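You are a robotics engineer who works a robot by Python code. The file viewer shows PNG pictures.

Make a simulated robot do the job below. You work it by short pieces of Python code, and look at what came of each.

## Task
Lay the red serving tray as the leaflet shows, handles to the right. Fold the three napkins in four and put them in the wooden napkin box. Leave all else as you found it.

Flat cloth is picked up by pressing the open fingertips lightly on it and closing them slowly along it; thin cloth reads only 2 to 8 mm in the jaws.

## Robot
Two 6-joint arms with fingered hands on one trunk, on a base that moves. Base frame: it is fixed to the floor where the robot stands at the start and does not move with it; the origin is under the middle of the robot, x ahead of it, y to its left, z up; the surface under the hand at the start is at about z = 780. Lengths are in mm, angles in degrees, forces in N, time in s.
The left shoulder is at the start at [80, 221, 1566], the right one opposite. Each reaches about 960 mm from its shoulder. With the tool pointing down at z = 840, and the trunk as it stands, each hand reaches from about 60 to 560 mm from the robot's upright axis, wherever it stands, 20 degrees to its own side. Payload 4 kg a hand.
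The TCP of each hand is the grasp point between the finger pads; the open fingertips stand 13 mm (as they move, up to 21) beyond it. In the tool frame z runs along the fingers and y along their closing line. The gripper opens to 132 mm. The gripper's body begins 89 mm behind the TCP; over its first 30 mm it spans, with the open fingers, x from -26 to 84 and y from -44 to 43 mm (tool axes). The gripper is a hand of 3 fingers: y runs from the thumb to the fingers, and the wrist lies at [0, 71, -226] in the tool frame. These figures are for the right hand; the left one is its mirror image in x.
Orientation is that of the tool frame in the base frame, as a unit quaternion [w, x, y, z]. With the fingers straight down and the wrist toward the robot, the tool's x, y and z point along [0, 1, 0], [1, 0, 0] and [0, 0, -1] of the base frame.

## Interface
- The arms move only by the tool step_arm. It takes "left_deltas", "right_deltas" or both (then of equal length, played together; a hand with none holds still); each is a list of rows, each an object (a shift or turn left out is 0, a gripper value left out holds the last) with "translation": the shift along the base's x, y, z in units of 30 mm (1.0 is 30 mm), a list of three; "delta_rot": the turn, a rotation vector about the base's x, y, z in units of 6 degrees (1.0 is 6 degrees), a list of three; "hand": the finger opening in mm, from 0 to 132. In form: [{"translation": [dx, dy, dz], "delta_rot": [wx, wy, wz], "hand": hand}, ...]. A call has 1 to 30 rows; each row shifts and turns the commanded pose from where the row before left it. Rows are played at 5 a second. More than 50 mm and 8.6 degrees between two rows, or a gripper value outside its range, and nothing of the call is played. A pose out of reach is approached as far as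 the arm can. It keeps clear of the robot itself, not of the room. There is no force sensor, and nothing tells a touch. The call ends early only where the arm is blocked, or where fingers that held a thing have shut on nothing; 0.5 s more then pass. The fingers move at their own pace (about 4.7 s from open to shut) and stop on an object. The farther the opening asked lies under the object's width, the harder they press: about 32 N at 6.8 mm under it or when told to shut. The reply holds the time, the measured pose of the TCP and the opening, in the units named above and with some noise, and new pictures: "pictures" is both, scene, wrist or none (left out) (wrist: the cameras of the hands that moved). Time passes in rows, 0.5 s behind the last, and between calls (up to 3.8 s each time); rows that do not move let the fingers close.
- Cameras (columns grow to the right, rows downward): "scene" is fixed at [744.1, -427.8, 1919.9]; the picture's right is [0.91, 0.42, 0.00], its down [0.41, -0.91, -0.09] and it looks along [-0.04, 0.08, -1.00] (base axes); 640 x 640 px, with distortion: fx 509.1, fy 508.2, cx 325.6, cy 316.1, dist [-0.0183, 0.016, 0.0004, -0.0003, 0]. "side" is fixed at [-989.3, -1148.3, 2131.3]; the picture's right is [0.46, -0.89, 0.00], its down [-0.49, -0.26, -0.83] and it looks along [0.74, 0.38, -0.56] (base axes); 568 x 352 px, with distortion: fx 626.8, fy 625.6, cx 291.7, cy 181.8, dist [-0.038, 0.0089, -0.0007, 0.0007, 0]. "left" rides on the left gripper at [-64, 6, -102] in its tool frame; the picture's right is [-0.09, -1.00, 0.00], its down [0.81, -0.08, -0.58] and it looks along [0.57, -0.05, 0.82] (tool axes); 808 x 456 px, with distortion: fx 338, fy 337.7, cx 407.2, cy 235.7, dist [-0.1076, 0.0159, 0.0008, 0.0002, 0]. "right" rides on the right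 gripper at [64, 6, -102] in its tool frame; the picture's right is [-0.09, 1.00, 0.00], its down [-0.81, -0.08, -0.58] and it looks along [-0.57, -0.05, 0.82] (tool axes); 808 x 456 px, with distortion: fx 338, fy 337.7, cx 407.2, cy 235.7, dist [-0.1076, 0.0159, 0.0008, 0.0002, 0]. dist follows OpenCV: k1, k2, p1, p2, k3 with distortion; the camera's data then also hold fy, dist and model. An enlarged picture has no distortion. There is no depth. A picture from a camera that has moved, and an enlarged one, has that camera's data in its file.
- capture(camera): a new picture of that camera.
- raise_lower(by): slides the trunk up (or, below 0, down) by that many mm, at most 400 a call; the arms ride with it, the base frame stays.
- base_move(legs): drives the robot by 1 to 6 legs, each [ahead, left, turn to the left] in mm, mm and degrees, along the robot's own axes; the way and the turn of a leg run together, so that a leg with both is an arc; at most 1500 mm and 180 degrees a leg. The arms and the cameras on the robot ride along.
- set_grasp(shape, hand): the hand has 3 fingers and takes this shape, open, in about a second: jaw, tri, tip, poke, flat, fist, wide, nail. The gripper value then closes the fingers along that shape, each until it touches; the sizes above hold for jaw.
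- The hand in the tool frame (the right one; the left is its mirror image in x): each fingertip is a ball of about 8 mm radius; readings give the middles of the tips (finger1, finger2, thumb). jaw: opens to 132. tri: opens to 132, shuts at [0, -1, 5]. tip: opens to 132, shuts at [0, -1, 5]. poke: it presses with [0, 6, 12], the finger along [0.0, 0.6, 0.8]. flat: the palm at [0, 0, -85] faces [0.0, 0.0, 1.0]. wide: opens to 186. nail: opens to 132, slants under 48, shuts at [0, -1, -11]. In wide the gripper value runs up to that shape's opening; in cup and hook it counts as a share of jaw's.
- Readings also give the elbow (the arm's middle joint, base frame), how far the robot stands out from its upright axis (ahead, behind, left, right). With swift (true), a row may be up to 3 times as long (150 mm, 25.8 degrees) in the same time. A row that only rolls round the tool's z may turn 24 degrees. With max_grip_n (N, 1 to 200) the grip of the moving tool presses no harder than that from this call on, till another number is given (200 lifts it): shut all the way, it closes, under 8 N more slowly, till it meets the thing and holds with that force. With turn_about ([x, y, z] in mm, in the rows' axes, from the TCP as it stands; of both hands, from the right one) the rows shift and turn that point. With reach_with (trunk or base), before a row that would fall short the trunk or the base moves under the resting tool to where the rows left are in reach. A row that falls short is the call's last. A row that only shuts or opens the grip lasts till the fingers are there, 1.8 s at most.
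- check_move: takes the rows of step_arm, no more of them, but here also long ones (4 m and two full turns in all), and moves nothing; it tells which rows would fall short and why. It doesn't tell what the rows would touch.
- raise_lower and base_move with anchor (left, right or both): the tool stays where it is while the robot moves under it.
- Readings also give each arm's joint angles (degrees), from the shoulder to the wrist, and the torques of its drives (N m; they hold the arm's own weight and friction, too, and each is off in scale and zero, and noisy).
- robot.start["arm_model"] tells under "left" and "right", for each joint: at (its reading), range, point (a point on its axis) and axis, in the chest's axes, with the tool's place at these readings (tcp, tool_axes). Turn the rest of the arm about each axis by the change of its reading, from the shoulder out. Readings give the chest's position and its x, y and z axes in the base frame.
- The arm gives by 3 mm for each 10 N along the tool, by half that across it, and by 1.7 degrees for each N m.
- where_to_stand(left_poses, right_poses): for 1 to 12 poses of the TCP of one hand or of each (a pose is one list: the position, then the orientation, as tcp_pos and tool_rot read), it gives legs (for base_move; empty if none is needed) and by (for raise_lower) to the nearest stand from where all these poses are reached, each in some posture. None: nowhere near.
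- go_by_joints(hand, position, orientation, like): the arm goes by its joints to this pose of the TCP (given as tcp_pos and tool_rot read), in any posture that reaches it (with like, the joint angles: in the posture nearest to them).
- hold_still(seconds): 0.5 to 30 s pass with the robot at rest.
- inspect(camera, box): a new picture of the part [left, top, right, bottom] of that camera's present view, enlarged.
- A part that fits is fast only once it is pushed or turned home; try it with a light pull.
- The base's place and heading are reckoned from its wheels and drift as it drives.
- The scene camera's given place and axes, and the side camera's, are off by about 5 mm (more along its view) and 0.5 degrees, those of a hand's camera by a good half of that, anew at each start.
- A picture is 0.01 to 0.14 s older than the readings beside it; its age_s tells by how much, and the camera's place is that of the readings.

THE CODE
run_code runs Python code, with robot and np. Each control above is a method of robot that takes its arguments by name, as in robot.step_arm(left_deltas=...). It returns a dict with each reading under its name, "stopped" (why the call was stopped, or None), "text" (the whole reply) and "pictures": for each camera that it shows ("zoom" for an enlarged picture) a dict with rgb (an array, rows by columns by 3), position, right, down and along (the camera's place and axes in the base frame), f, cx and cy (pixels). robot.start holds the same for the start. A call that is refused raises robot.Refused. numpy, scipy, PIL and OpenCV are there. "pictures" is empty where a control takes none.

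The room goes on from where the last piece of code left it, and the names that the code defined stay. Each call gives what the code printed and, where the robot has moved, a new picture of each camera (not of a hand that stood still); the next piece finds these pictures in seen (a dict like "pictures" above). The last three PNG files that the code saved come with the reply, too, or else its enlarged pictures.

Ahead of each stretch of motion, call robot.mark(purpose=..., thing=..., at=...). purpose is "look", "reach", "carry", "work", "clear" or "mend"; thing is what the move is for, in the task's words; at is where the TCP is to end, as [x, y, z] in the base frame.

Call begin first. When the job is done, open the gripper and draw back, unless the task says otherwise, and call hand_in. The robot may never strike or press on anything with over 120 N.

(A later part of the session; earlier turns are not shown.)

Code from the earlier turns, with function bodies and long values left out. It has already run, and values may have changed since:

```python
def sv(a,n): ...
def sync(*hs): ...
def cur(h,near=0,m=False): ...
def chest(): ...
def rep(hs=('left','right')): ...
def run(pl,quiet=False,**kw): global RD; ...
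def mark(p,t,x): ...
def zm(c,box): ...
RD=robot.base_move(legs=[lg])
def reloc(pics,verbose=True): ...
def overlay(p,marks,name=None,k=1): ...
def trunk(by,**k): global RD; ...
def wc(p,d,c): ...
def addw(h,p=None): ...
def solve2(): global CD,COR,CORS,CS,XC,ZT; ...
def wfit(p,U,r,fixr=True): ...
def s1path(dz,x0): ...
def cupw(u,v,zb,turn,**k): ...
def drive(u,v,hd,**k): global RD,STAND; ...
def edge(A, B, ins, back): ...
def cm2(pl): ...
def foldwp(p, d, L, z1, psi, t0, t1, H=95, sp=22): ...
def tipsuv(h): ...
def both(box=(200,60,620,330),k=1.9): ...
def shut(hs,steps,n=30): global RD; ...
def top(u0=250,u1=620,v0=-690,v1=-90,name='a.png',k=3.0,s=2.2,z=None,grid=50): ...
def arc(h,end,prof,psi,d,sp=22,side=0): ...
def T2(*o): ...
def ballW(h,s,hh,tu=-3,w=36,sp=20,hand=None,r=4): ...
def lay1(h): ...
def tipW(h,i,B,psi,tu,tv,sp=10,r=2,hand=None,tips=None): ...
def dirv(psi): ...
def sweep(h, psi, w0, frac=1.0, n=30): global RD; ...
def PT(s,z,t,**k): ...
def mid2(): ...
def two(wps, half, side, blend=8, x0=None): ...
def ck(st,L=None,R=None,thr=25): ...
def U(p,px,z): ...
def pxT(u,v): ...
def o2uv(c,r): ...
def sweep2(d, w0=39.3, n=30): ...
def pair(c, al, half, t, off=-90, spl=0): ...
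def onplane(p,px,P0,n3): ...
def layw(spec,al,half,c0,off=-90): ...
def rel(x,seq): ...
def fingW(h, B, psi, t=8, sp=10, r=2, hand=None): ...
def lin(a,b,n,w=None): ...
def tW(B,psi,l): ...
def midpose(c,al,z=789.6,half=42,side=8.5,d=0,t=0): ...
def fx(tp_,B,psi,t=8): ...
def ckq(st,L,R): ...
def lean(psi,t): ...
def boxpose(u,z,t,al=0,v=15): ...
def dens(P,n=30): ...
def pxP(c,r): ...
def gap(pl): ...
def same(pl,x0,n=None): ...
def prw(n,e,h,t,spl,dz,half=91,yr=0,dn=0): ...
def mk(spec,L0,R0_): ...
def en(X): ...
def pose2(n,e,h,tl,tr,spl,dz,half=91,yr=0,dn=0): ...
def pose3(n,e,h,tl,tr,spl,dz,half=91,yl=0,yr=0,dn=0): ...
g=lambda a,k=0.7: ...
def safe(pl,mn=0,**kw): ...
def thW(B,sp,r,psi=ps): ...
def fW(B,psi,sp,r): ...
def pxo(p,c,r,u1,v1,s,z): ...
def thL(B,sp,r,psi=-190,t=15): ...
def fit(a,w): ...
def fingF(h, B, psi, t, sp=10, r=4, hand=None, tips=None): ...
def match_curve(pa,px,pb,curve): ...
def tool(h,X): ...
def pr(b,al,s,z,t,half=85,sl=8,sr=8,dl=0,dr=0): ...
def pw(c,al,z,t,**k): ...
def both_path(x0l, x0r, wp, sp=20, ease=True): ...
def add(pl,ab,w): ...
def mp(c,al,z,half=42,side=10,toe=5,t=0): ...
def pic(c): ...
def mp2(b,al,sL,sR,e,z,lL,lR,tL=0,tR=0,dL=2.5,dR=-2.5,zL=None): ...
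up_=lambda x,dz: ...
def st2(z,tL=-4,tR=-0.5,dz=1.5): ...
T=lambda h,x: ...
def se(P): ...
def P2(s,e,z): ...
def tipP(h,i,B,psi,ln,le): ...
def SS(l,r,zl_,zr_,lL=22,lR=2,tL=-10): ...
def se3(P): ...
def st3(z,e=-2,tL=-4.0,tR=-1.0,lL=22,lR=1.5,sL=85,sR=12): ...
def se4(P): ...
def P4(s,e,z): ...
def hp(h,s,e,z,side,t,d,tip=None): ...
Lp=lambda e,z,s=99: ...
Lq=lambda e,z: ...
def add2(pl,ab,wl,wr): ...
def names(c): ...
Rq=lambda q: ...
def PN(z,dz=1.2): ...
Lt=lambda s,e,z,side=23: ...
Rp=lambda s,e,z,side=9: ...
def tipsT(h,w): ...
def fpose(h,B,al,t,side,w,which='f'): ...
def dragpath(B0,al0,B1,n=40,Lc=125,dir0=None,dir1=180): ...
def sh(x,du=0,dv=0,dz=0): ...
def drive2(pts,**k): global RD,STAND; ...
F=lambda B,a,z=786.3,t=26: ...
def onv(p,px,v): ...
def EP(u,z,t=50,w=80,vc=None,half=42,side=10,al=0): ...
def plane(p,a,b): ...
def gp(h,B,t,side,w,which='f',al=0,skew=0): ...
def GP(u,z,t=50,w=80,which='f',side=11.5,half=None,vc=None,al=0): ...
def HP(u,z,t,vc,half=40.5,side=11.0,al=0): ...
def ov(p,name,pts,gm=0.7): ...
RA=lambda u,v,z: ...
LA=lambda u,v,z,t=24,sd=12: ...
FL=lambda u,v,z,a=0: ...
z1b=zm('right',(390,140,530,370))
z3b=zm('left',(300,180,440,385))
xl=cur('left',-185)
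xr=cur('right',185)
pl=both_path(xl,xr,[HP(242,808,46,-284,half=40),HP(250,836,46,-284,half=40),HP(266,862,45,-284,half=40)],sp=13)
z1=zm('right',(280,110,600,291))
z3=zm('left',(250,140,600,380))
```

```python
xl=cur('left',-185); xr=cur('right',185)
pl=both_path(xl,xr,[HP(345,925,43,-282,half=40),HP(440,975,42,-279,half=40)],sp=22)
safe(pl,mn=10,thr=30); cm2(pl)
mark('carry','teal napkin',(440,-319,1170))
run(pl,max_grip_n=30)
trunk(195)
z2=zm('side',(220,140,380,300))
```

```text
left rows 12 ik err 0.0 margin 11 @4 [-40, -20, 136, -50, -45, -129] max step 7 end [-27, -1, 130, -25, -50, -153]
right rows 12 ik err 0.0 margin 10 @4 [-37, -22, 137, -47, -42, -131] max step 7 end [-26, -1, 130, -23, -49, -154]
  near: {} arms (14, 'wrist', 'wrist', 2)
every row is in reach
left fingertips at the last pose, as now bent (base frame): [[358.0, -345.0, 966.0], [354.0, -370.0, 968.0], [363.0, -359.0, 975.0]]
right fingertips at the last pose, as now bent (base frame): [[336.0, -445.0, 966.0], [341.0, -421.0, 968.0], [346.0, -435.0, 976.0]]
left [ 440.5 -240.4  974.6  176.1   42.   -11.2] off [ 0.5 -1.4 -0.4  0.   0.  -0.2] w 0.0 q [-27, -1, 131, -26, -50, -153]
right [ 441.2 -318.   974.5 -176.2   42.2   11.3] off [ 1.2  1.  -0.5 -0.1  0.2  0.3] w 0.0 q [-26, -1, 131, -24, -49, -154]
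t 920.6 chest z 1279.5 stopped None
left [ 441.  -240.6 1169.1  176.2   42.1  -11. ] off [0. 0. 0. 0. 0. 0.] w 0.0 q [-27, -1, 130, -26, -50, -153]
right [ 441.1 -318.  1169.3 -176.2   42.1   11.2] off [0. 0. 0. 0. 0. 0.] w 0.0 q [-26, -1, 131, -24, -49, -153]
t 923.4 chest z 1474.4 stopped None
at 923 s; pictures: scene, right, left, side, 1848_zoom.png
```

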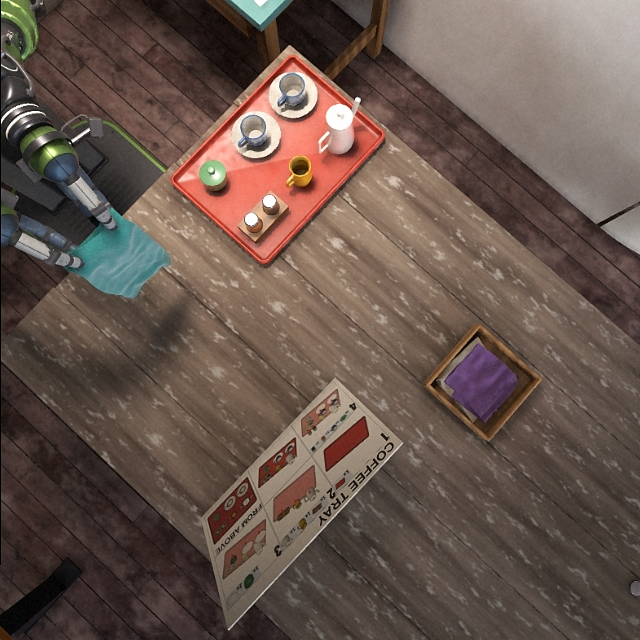

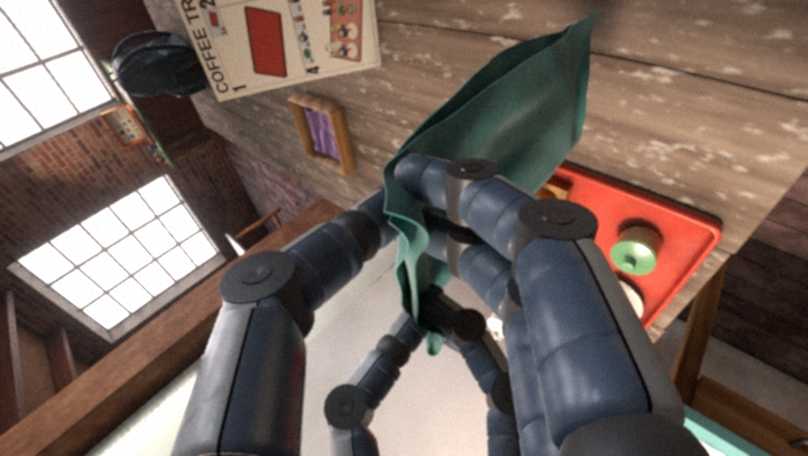

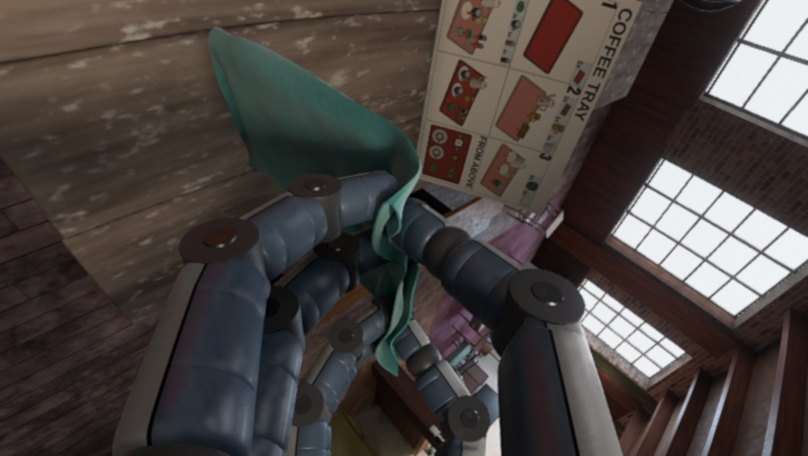

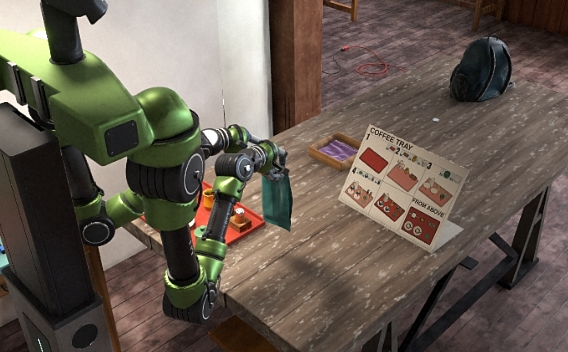

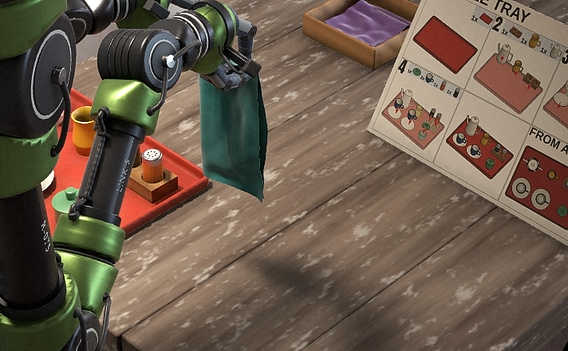

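```python
mark('carry','teal napkin',(785,-30,1170))
drive2([(-30,-109),(222,10)])
print(RD['stopped'])
addw('left');addw('right');solve2();sync();rep();print(chest()[0])
z2=zm('side',(255,85,355,168)); sv(g(z2['rgb'],0.7),'s.png')
z1=zm('right',(380,0,700,200)); sv(g(z1['rgb'],0.7),'r.png')
z3=zm('left',(130,0,470,200)); sv(g(z3['rgb'],0.7),'l.png')
```

```text
[[97.55325664794722, 168.43916963769402, 0.0], [251.84794728638386, 119.32163943850645, 0.14628798620517358]]
left [ 788.7   46.8 1169.1  176.3   42.1  -11. ] off [0. 0. 0. 0. 0. 0.] w 0.0 q [-27, -1, 131, -26, -50, -153]
right [ 789.6  -30.5 1169.4 -175.9   41.7   11.4] off [0. 0. 0. 0. 0. 0.] w 0.0 q [-26, -1, 131, -24, -50, -154]
t 927.2 chest z 1474.1 stopped None
[212.6, -58.0, -15.5] [ 222.9    9.4 1474.1]
None
left matches 103
right matches 48
[(77, [-0.2, 0.1], np.float64(0.4)), (70, [0.3, -0.1], np.float64(0.4)), (90, [-1.3, 0.1], np.float64(0.7)), (28, [0.1, -0.7], np.float64(0.5)), (46, [1.3, 0.6], np.float64(1.0)), (11, [1.7, -0.1], np.float64(0.8)), (34, [-0.0, 0.0], np.float64(0.1)), (186, [-1.0, 0.0], np.float64(0.6)), (96, [-0.9, 0.2], np.float64(0.5)), (37, [0.3, -0.0], np.float64(0.4)), (138, [-0.4, -0.1], np.float64(0.4)), (82, [0.5, 0.1], np.float64(0.4)), (88, [-0.5, 0.3], np.float64(0.5)), (136, [0.5, -0.3], np.float64(0.5)), (14, [-0.4, 0.1], np.float64(0.3)), (20, [0.4, -0.1], np.float64(0.5)), (9, [0.1, -0.2], np.float64(0.2)), (12, [1.4, 0.4], np.float64(1.4)), (24, [0.0, -0.1], np.float64(0.6)), (43, [-0.3, 0.0], np.float64(0.5)), (70, [0.2, -0.0], np.float64(0.3)), (35, [-0.1, -0.1], np.float64(0.3)), (69, [-1.2, 0.2], np.float64(0.8)), (66, [0.2, -0.0], np.float64(0.2)), (49, [-0.2, 0.2], np.float64(0.3)), (96, [0.3, -0.1], np.float64(0.4)), (103, [-0.0, 0.3], np.float64(0.4)), (48,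 [0.2, -0.2], np.float64(0.4))]
scene [-5.84, -5.29, -4.7, 0.45, 0.4, -0.01]
side [-0.25, 0.98, 9.27, -0.02, 0.26, 0.05]
left [1.55, -1.43, -1.34, 0.25, 0.12, -0.2]
right [0.35, 2.28, -1.53, -0.2, -0.13, 0.04]
z 781.8 cor [[0.66, -1.3, 0.22], [-0.94, -0.85, -0.01], [1.68, 5.84, -0.43], [2.4, 6.29, -0.59], [-2.42, 1.28, -0.23], [-6.07, -1.35, -0.11], [-0.37, 1.15, -0.81], [2.76, 6.73, -1.14], [1.08, 7.77, -1.36], [5.73, 5.84, -1.54]]
left [ 793.9   43.8 1169.1  176.1   42.1  -11.2] off [0. 0. 0. 0. 0. 0.] w 0.0 q [-27, -1, 131, -26, -50, -153]
right [ 794.6  -33.6 1169.4 -176.1   41.8   11.3] off [0. 0. 0. 0. 0. 0.] w 0.0 q [-26, -1, 131, -24, -50, -154]
t 927.2 chest z 1474.1 stopped None
[ 228.     8.4 1474.1]
at 929 s; pictures: scene, right, left, side, s.png, r.png, l.png
```

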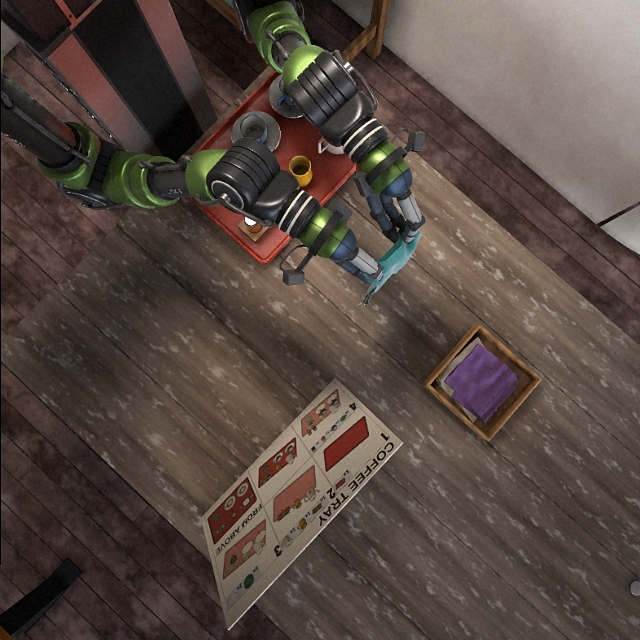

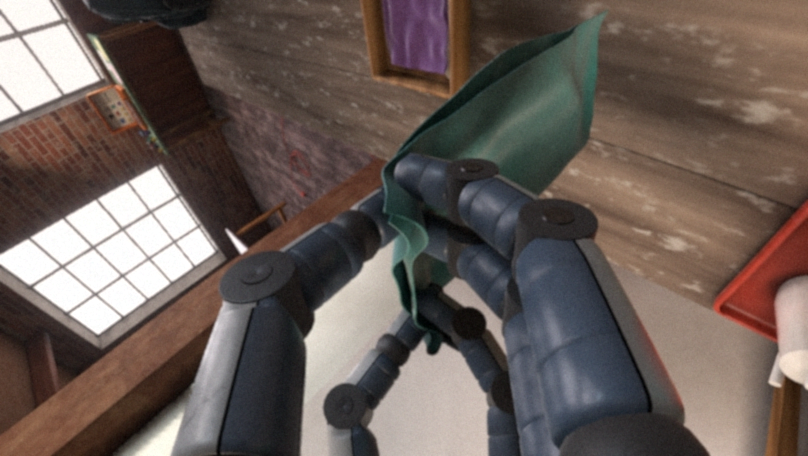

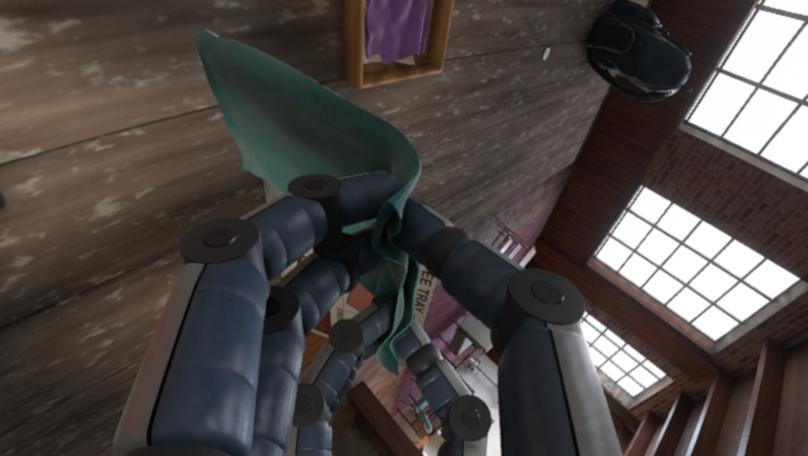

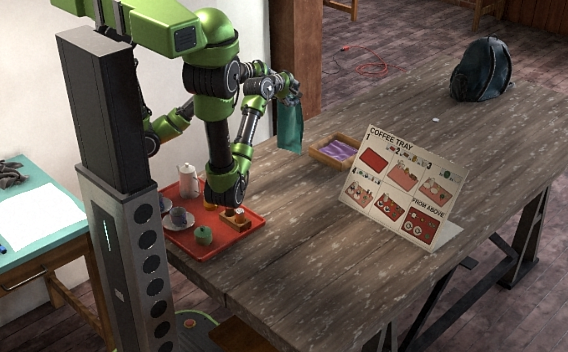

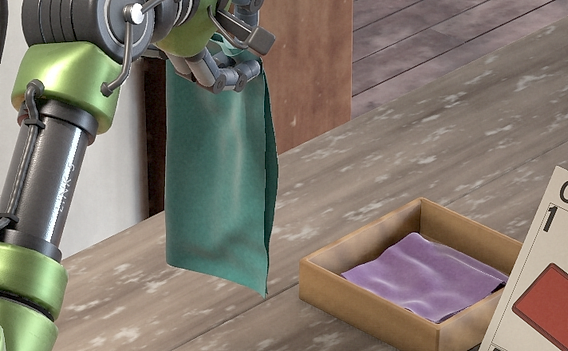

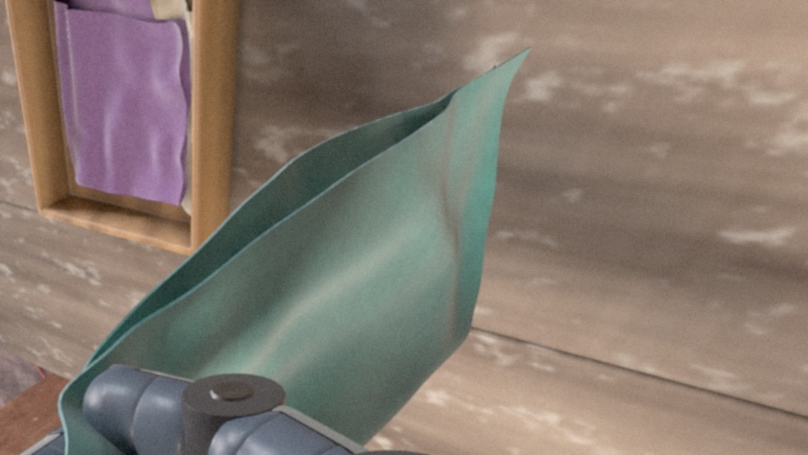

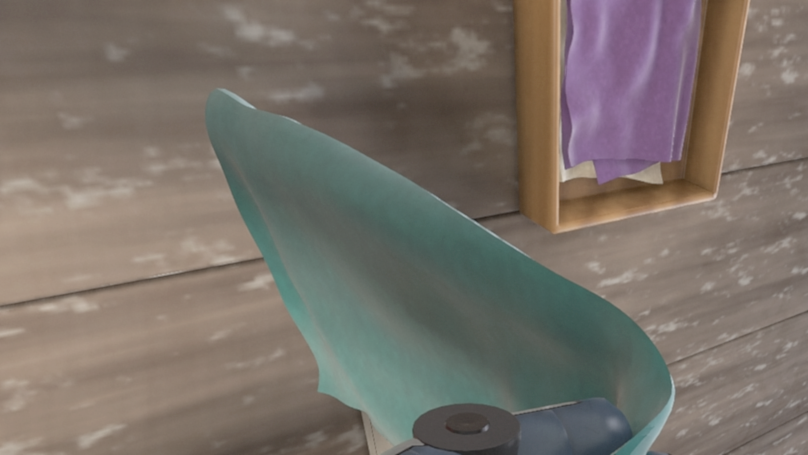

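```python
print('C',T2((z2,(265,298)),(z1,(530,47)),(z3,(318,391))))
print('Ff',T2((z2,(166,263)),(z3,(215,90))),T2((z2,(166,263)),(z1,(468,335))))
print(cur('left',-185),cur('right',185),tipsuv('left'))
zl=zm('left',(280,150,520,385)); sv(g(zl['rgb'],0.6),'l.png')
zc=zm('scene',(350,220,440,315)); sv(g(zc['rgb'],0.8),'c.png')
zr=zm('right',(340,150,520,365)); sv(g(zr['rgb'],0.6),'r.png')
```

```text
C (array([798.5, -60.1, 950.3]), [0.7, 1.3, 0.7])
Ff (array([797.6,  56.9, 937.6]), [1.2, 1.2]) (array([787.9,  46.4, 944.9]), [1.5, 1.5])
[ 793.9   43.8 1169.1 -183.9   42.1  -11.2] [ 794.6  -33.6 1169.4  183.9   41.8   11.3] [[ 790.    55.7 1159.7]
 [ 793.1   31.1 1162.6]
 [ 798.4   42.6 1170.3]]
at 929 s; pictures: l.png, c.png, r.png
```

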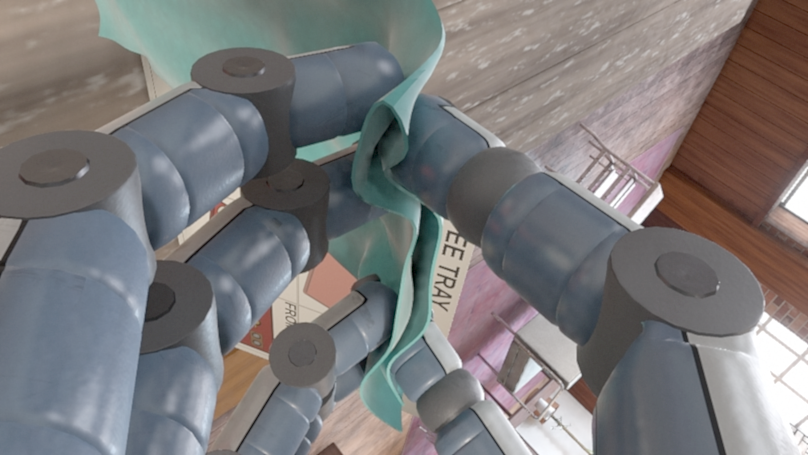

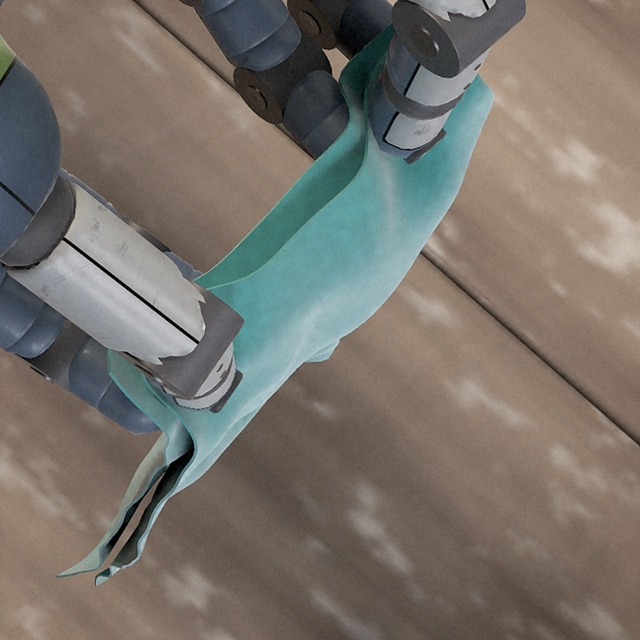

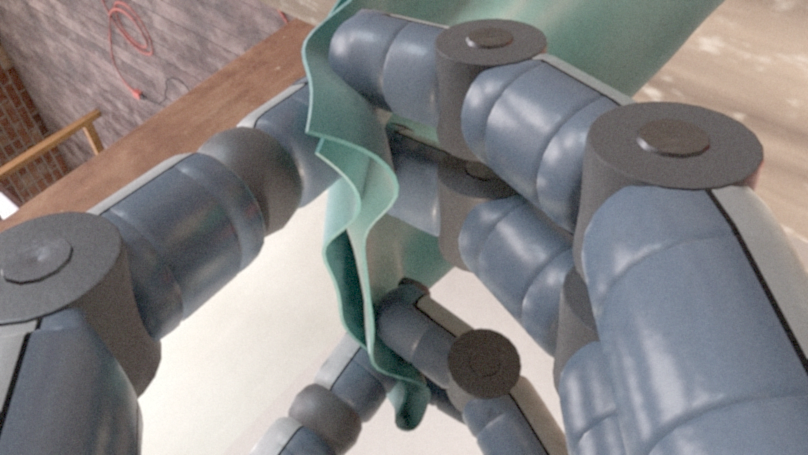

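```python
H2=lambda u,z,t,v=22,half=39.5: HP(u,z,t,v,half=half)
xl=cur('left',-185); xr=cur('right',185)
pl=both_path(xl,xr,[H2(925,1140,39,15),H2(1043,1094,35)],sp=20)
safe(pl,mn=10); cm2(pl)
c0=chest()[0]; st=(c0[0]-3,c0[1],0,1215)
for a_ in [(1043,1094,35),(1049,1038,31),(1160,925,38),(1088,840,12)]: print(ckq(st,*H2(*a_)))
mark('carry','teal napkin',(1043,-18,1094))
run(pl,max_grip_n=30)
trunk(-260,anchor='both')
print(RD['stopped'])
zr=zm('right',(440,0,760,180)); sv(g(zr['rgb'],0.7),'r.png')
zl=zm('left',(100,0,460,203)); sv(g(zl['rgb'],0.7),'l.png')
z2=zm('side',(290,85,400,185)); sv(g(z2['rgb'],0.7),'s.png')
```

```text
left rows 16 ik err 0.0 margin 10 @15 [-13, 32, 75, -10, -31, -162] max step 5 end [-13, 32, 75, -10, -31, -162]
right rows 16 ik err 0.0 margin 14 @10 [-18, 22, 94, -15, -38, -158] max step 5 end [-16, 33, 73, -14, -30, -157]
  near: {} arms (14, 'wrist', 'wrist', 3)
every row is in reach
left fingertips at the last pose, as now bent (base frame): [[1012.0, -212.0, 1087.0], [1009.0, -237.0, 1088.0], [1018.0, -226.0, 1095.0]]
right fingertips at the last pose, as now bent (base frame): [[991.0, -312.0, 1087.0], [995.0, -288.0, 1090.0], [1000.0, -302.0, 1096.0]]
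L[-13, 50, 88, -6, -62, -168] m4 R[-15, 51, 87, -8, -62, -166] m6 {} arms (16, 'wrist', 'wrist', 0)
L[-13, 48, 84, -5, -60, -167] m5 R[-15, 48, 82, -7, -59, -165] m7 {} arms (17, 'wrist', 'wrist', 0)
L[-11, 56, 43, -9, -21, -163] m8 R[-13, 57, 40, -15, -19, -157] m15 {} arms (15, 'wrist', 'wrist', 0)
L[-11, 57, 38, 0, -43, -166] m5 R[-13, 59, 35, -3, -41, -163] m8 {} arms (21, 'wrist', 'wrist', 0)
left [1041.4   59.6 1095.8  176.7   35.3  -11. ] off [-1.6 -1.9  1.8 -0.   0.3 -0. ] w 0.0 q [-13, 30, 77, -10, -31, -162]
right [1042.   -17.4 1094.9 -176.4   35.4   11.1] off [-1.   0.1  0.9  0.3  0.4  0.1] w 0.0 q [-16, 32, 74, -14, -31, -158]
t 932.4 chest z 1474.2 stopped None
left [1041.3   59.7 1094.7  176.5   35.2  -11.1] off [0. 0. 0. 0. 0. 0.] w 0.0 q [-13, 49, 90, -6, -63, -168]
right [1041.9  -17.3 1095.5 -176.2   35.4   11.2] off [0. 0. 0. 0. 0. 0.] w 0.0 q [-16, 50, 88, -8, -62, -166]
t 936.7 chest z 1216.1 stopped None
None
at 937 s; pictures: scene, right, left, side, r.png, l.png, s.png
```

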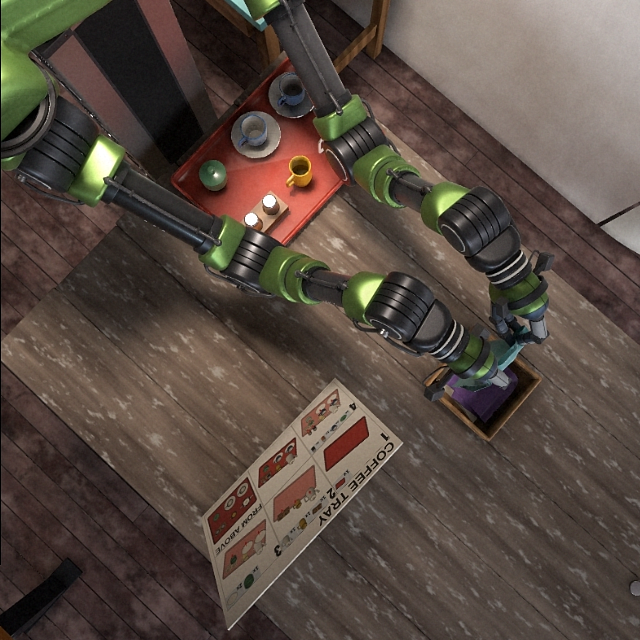

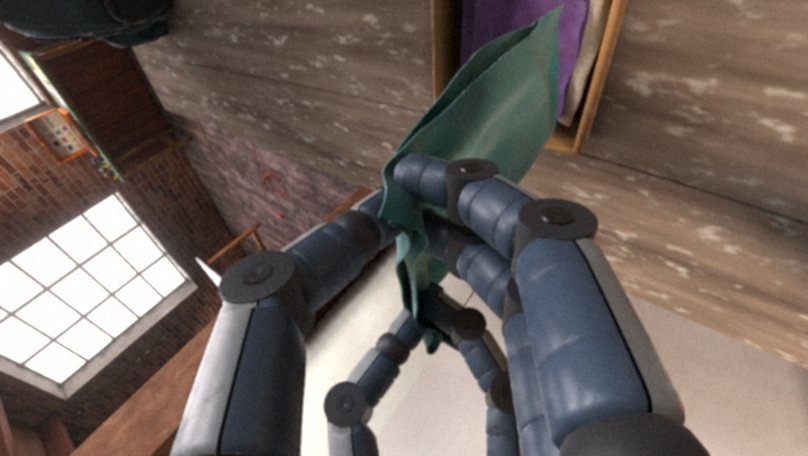

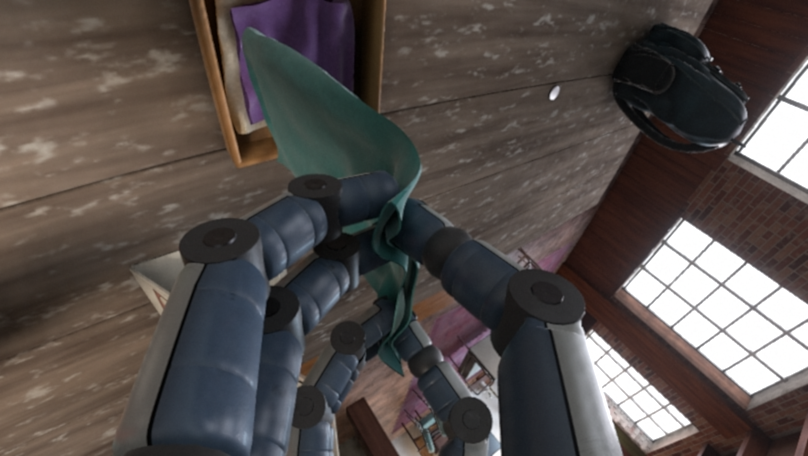

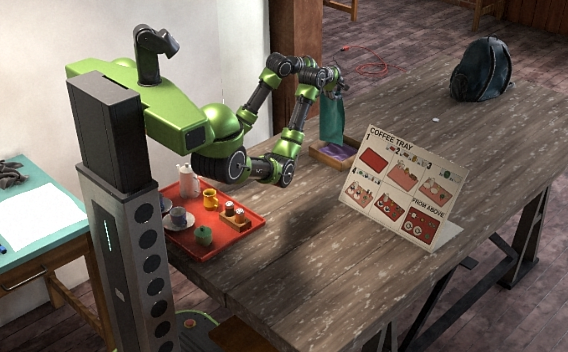

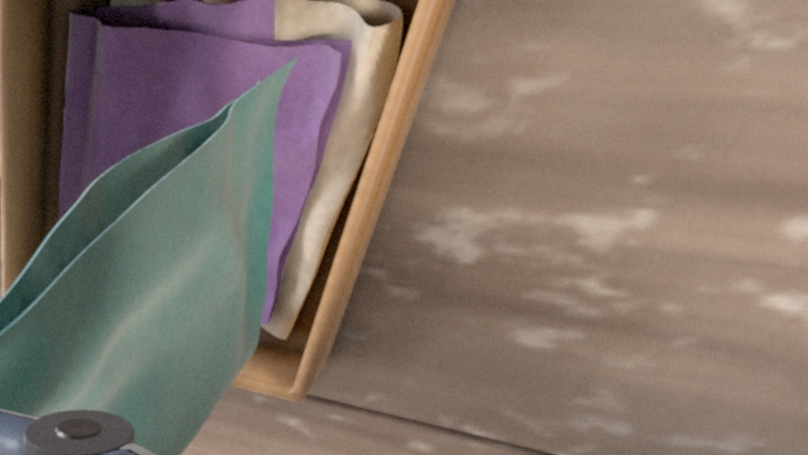

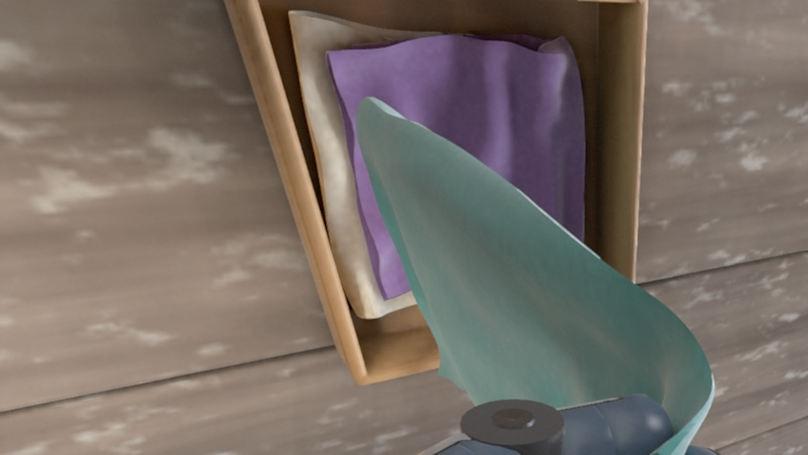

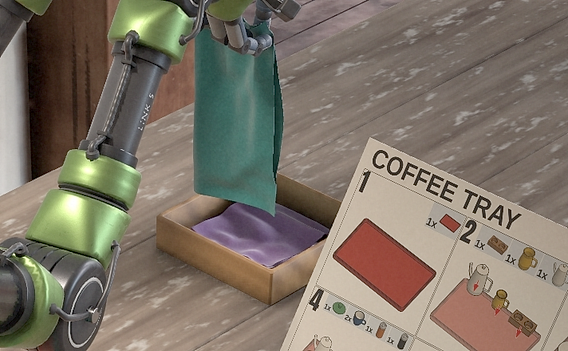

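```python
print('C',T2((zr,(297,59)),(zl,(439,374)),(z2,(274,218))),'Ff',T2((zl,(368,98)),(z2,(194,192))))
print('purple near-left',T2((zl,(326,52)),(zr,(264,323)),(z2,(192,227))),'near-right',T2((zr,(351,41)),(zl,(384,299))))
print('purple far-left',T2((zl,(565,38)),(z2,(237,203))),'far-right',T2((zr,(70,14)),(z2,(328,231))))
print('rim',U(zl,(362,376),826),U(zr,(294,387),826))
lay=[H2(1042,1060,32),H2(1046,1038,30),H2(1078,1004,32),H2(1119,963,35),H2(1160,924,38)]
pl=both_path(cur('left',-185),cur('right',185),lay,sp=13)
safe(pl,mn=10,thr=45); cm2(pl)
```

```text
C (array([1052.4,  -45.7,  873.2]), [2.4, 2.2, 1.0]) Ff (array([1051.9,   71.4,  859.4]), [1.7, 1.7])
purple near-left (array([1051.9,   76. ,  810.2]), [0.4, 0.8, 0.8]) near-right (array([1049.1,  -37.6,  803.6]), [1.1, 1.1])
purple far-left (array([1157.5,   84.7,  801. ]), [10.9, 10.9]) far-right (array([1165. ,  -43.9,  807.9]), [5.3, 5.3])
rim [1025.   -67.2  826. ] [1027.    98.5  826. ]
left rows 19 ik err 0.0 margin 4 @0 [-13, 50, 89, -5, -63, -168] max step 5 end [-11, 56, 44, -9, -21, -163]
right rows 19 ik err 0.0 margin 6 @0 [-16, 50, 87, -8, -61, -166] max step 5 end [-13, 58, 40, -15, -19, -156]
  near: {} arms (15, 'wrist', 'wrist', 15)
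every row is in reach
left fingertips at the last pose, as now bent (base frame): [[1127.0, -242.0, 916.0], [1124.0, -267.0, 918.0], [1133.0, -256.0, 925.0]]
right fingertips at the last pose, as now bent (base frame): [[1105.0, -344.0, 916.0], [1109.0, -320.0, 918.0], [1113.0, -334.0, 924.0]]
at 937 s; pictures: scene, side
```

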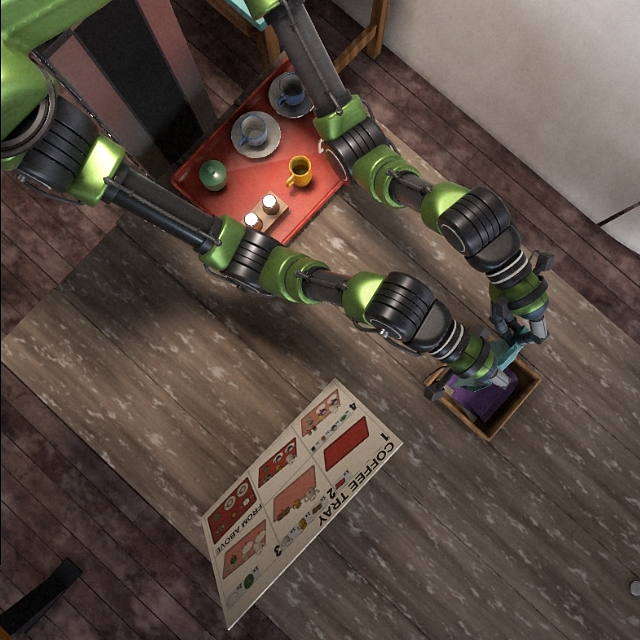

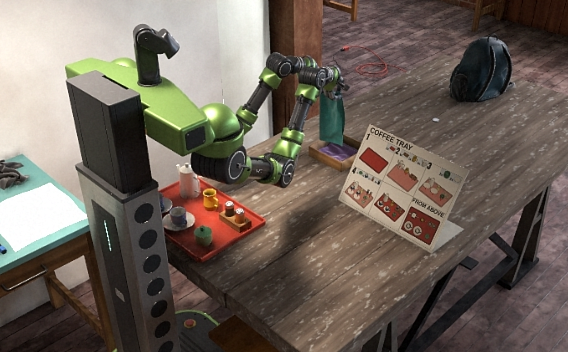

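```python
lay=[H2(1040,1062,32,23),H2(1044,1041,30,23),H2(1076,1005,32,23),H2(1117,963,35,23),H2(1158,923,38,23)]
pl=both_path(cur('left',-185),cur('right',185),lay,sp=13)
safe(pl,mn=10,thr=45)
mark('work','teal napkin',(1158,-17,923))
run(pl,max_grip_n=30)
zr=zm('right',(380,0,808,300)); sv(g(zr['rgb'],0.7),'r.png')
zl=zm('left',(0,0,480,300)); sv(g(zl['rgb'],0.7),'l.png')
z2=zm('side',(300,115,380,175)); sv(g(z2['rgb'],0.7),'s.png')
```

```text
left rows 19 ik err 0.0 margin 4 @0 [-13, 49, 89, -5, -63, -168] max step 4 end [-11, 55, 45, -8, -21, -164]
right rows 19 ik err 0.0 margin 6 @0 [-16, 50, 87, -8, -62, -166] max step 5 end [-13, 57, 41, -16, -20, -156]
  near: {} arms (15, 'wrist', 'wrist', 15)
left [1158.3   61.7  923.4  176.4   37.5  -11. ] off [ 0.3 -0.8  0.4  0.  -0.5 -0. ] w 0.0 q [-11, 54, 47, -8, -23, -164]
right [1157.9  -15.4  922.3 -177.    37.7   11. ] off [-0.1  1.1 -0.7 -0.5 -0.3  0. ] w 0.0 q [-14, 56, 43, -16, -21, -156]
t 941.4 chest z 1216.2 stopped None
at 941 s; pictures: scene, right, left, side, r.png, l.png, s.png
```

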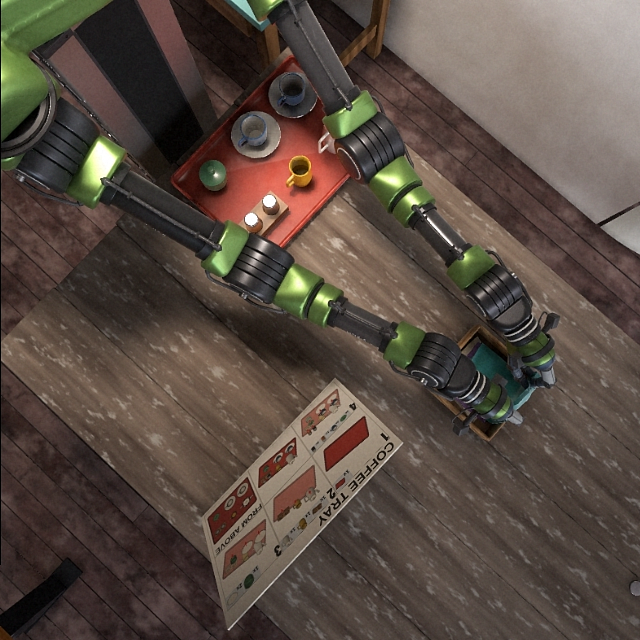

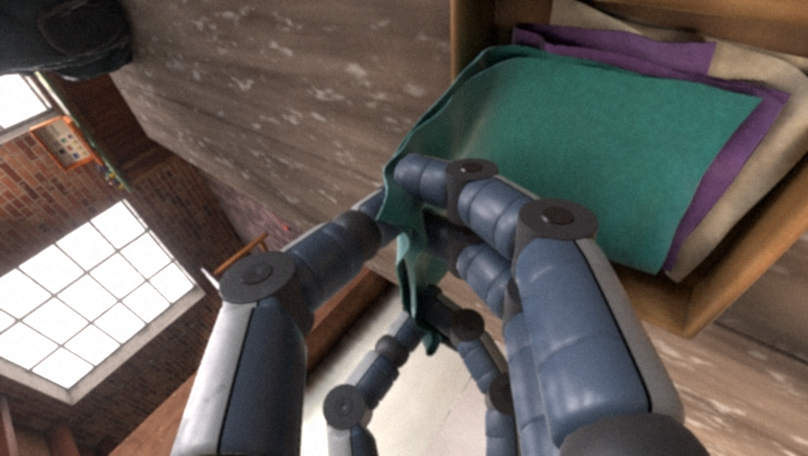

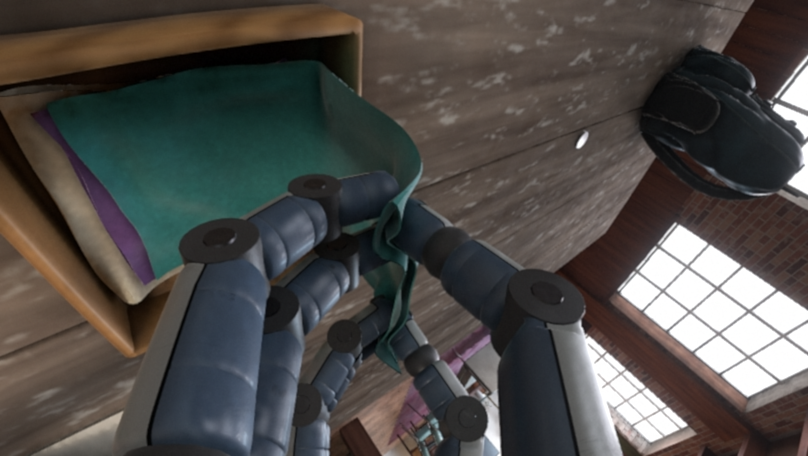

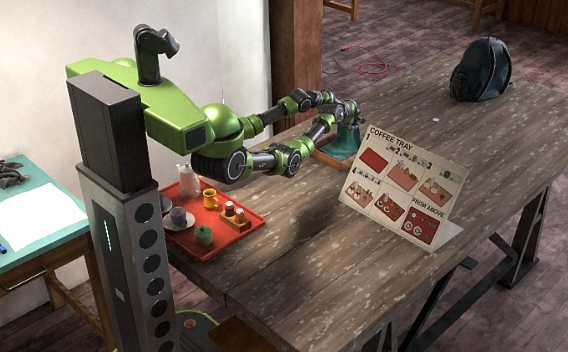

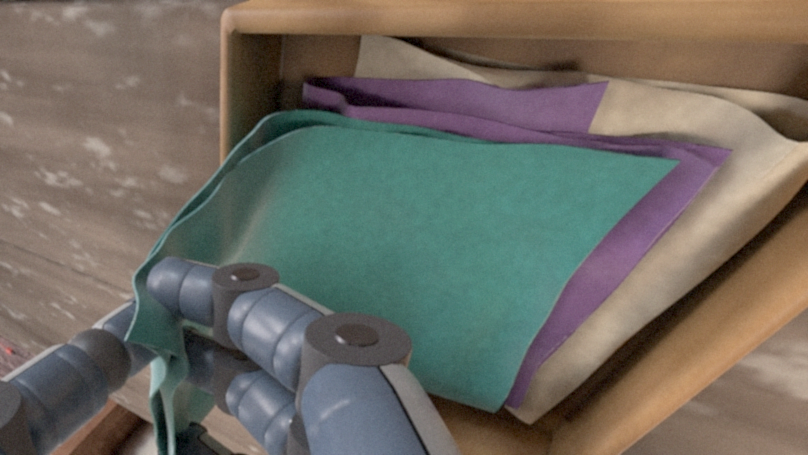

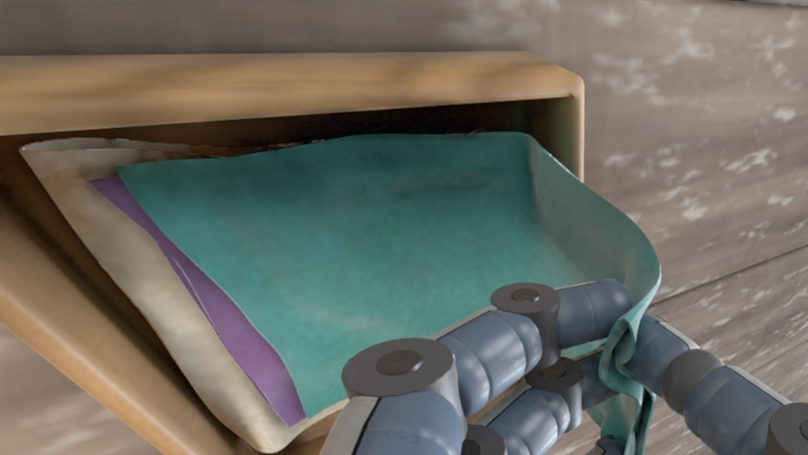

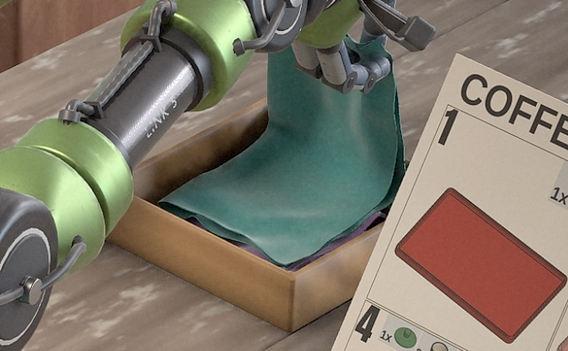

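```python
print('Ff',T2((zl,(116,169)),(z2,(159,203)),(zr,(497,413))))
print('C',T2((zr,(681,161)),(zl,(307,419))))
print('bend R',U(zr,(310,126),812),'bend L',U(zl,(528,135),812))
```

```text
Ff (array([1057.4,   81.9,  804.6]), [1.6, 0.9, 2.1])
C (array([1057.8,  -35.3,  804.6]), [1.1, 1.1])
bend R [1164.   -35.5  812. ] bend L [1182.3   80.6  812. ]
at 941 s; pictures: none, as the robot has not moved
```

```python
fold=[H2(1137,904,31,23.5),H2(1113,872,22,24),H2(1099,844,15,24),H2(1093,832,12,24)]
pl=both_path(cur('left',-185),cur('right',185),fold,sp=11)
safe(pl,mn=10,thr=25); cm2(pl)
mark('work','teal napkin',(1093,-16,832))
run(pl,max_grip_n=30)
zr=zm('right',(130,0,700,321)); sv(g(zr['rgb'],0.7),'r.png')
zl=zm('left',(120,20,690,341)); sv(g(zl['rgb'],0.6),'l.png')
z2=zm('side',(300,115,380,175)); sv(g(z2['rgb'],0.7),'s.png')
```

```text
left rows 13 ik err 0.0 margin 5 @12 [-10, 59, 35, 0, -40, -167] max step 3 end [-10, 59, 35, 0, -40, -167]
right rows 13 ik err 0.0 margin 9 @12 [-13, 62, 27, -3, -36, -163] max step 3 end [-13, 62, 27, -3, -36, -163]
  near: {'l:bN': (20, 'fing', 12), 'l:bL': (12, 'fing', 12), 'r:bN': (20, 'fing', 12)} arms (15, 'wrist', 'wrist', 0)
every row is in reach
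left fingertips at the last pose, as now bent (base frame): [[1060.0, -221.0, 826.0], [1057.0, -246.0, 827.0], [1068.0, -236.0, 830.0]]
right fingertips at the last pose, as now bent (base frame): [[1037.0, -323.0, 824.0], [1043.0, -300.0, 827.0], [1049.0, -314.0, 829.0]]
left [1093.7   63.   832.4  178.8   11.8  -11.1] off [ 0.7 -0.5  0.4 -0.1 -0.2 -0.1] w 0.0 q [-10, 58, 37, 0, -42, -167]
right [1094.   -14.5  831.5 -178.9   11.8   11. ] off [ 1.   1.  -0.5 -0.1 -0.2  0. ] w 0.0 q [-13, 61, 30, -4, -38, -162]
t 944.6 chest z 1216.2 stopped None
at 945 s; pictures: scene, right, left, side, r.png, l.png, s.png
```

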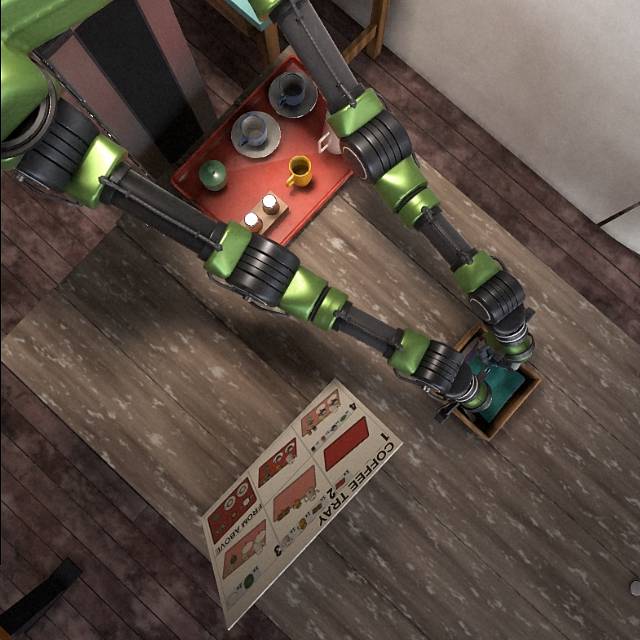

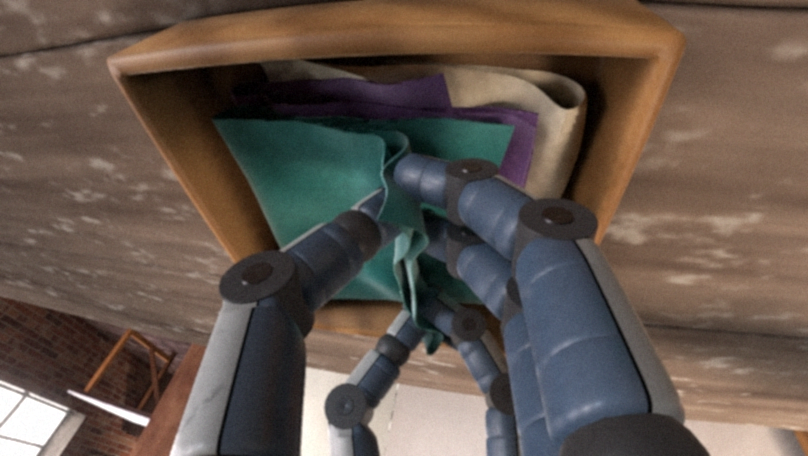

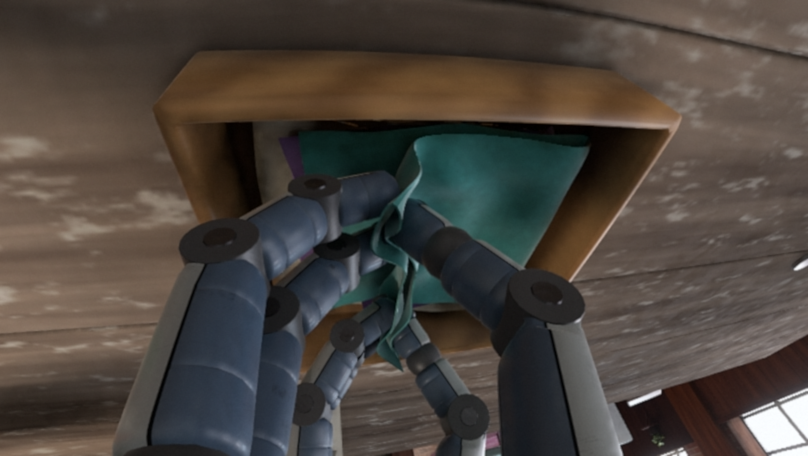

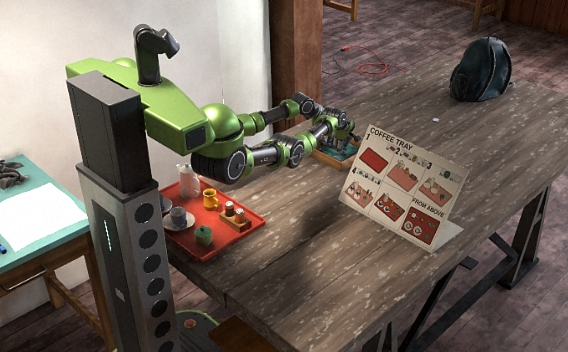

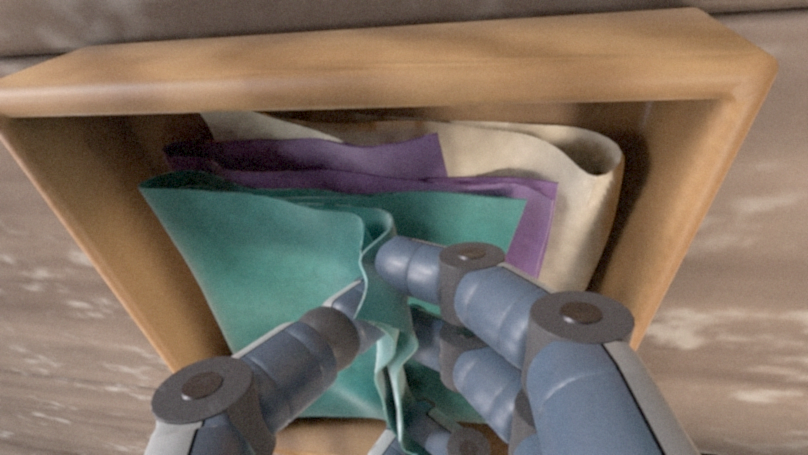

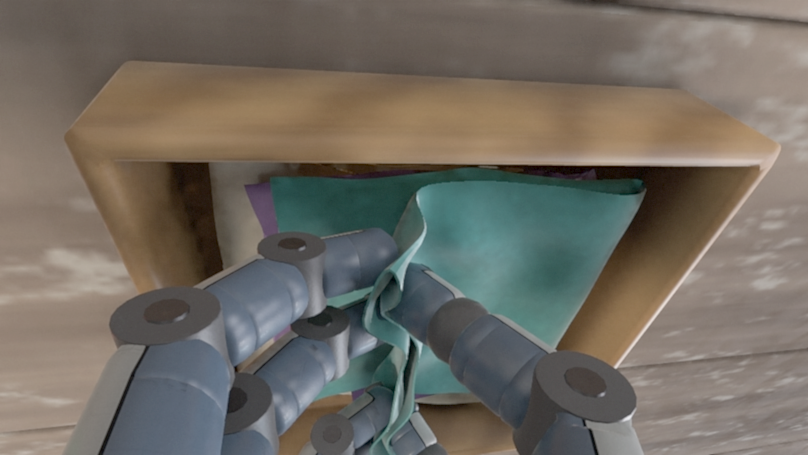

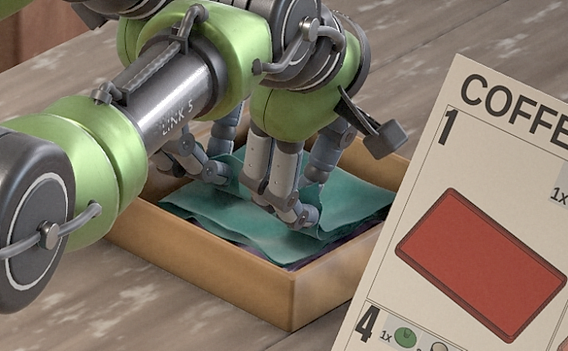

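```python
print(U(zr,(365,215),808),U(zr,(390,213),808),U(zl,(417,188),808))
pl={'left':[],'right':[]}
add(pl,H2(1091,831.5,13,24),None); add(pl,H2(1088.5,831,14,24),None)
for k,w in enumerate([6,12,18,24,26]):
    add(pl,H2(1088.5-0.5*(k+1),831-0.1*(k+1),14,23.5),w)
a=H2(1086,830.5,14,23.5)
p2=both_path(a[0],a[1],[H2(1085,836,14,18,49),H2(1083,851,14,17,59)],sp=7)
for h in pl: pl[h]+=p2[h]
safe(pl,mn=10,thr=15)
mark('clear','teal napkin',(1083,-42,851))
run(pl)
zr=zm('right',(130,0,700,321)); sv(g(zr['rgb'],0.7),'r.png')
zl=zm('left',(120,20,690,341)); sv(g(zl['rgb'],0.6),'l.png')
z2=zm('side',(300,115,380,175)); sv(g(z2['rgb'],0.7),'s.png')
```

```text
[1103.3  -31.2  808. ] [1095.3  -32.   808. ] [1100.9   82.   808. ]
left rows 14 ik err 0.0 margin 4 @13 [-9, 53, 48, 1, -46, -168] max step 3 end [-9, 53, 48, 1, -46, -168]
right rows 14 ik err 0.0 margin 6 @13 [-11, 54, 46, -1, -45, -166] max step 4 end [-11, 54, 46, -1, -45, -166]
  near: {'l:bN': (8, 'fing', 6), 'l:bL': (8, 'tip', 11), 'r:bN': (8, 'fing', 6), 'r:bR': (11, 'tip', 12)} arms (20, 'wrist', 'wrist', 1)
left [1082.2   77.1  851.1  179.1   13.8  -11.1] off [-0.8  1.1  0.1  0.4 -0.2 -0.1] w 25.1 q [-9, 52, 51, 1, -48, -168]
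right [1081.5  -43.   850.  -179.2   13.9   10.6] off [-1.5 -1.  -1.  -0.5 -0.1 -0.4] w 26.4 q [-11, 53, 49, -2, -46, -165]
t 949.8 chest z 1216.2 stopped None
at 950 s; pictures: scene, right, left, side, r.png, l.png, s.png
```

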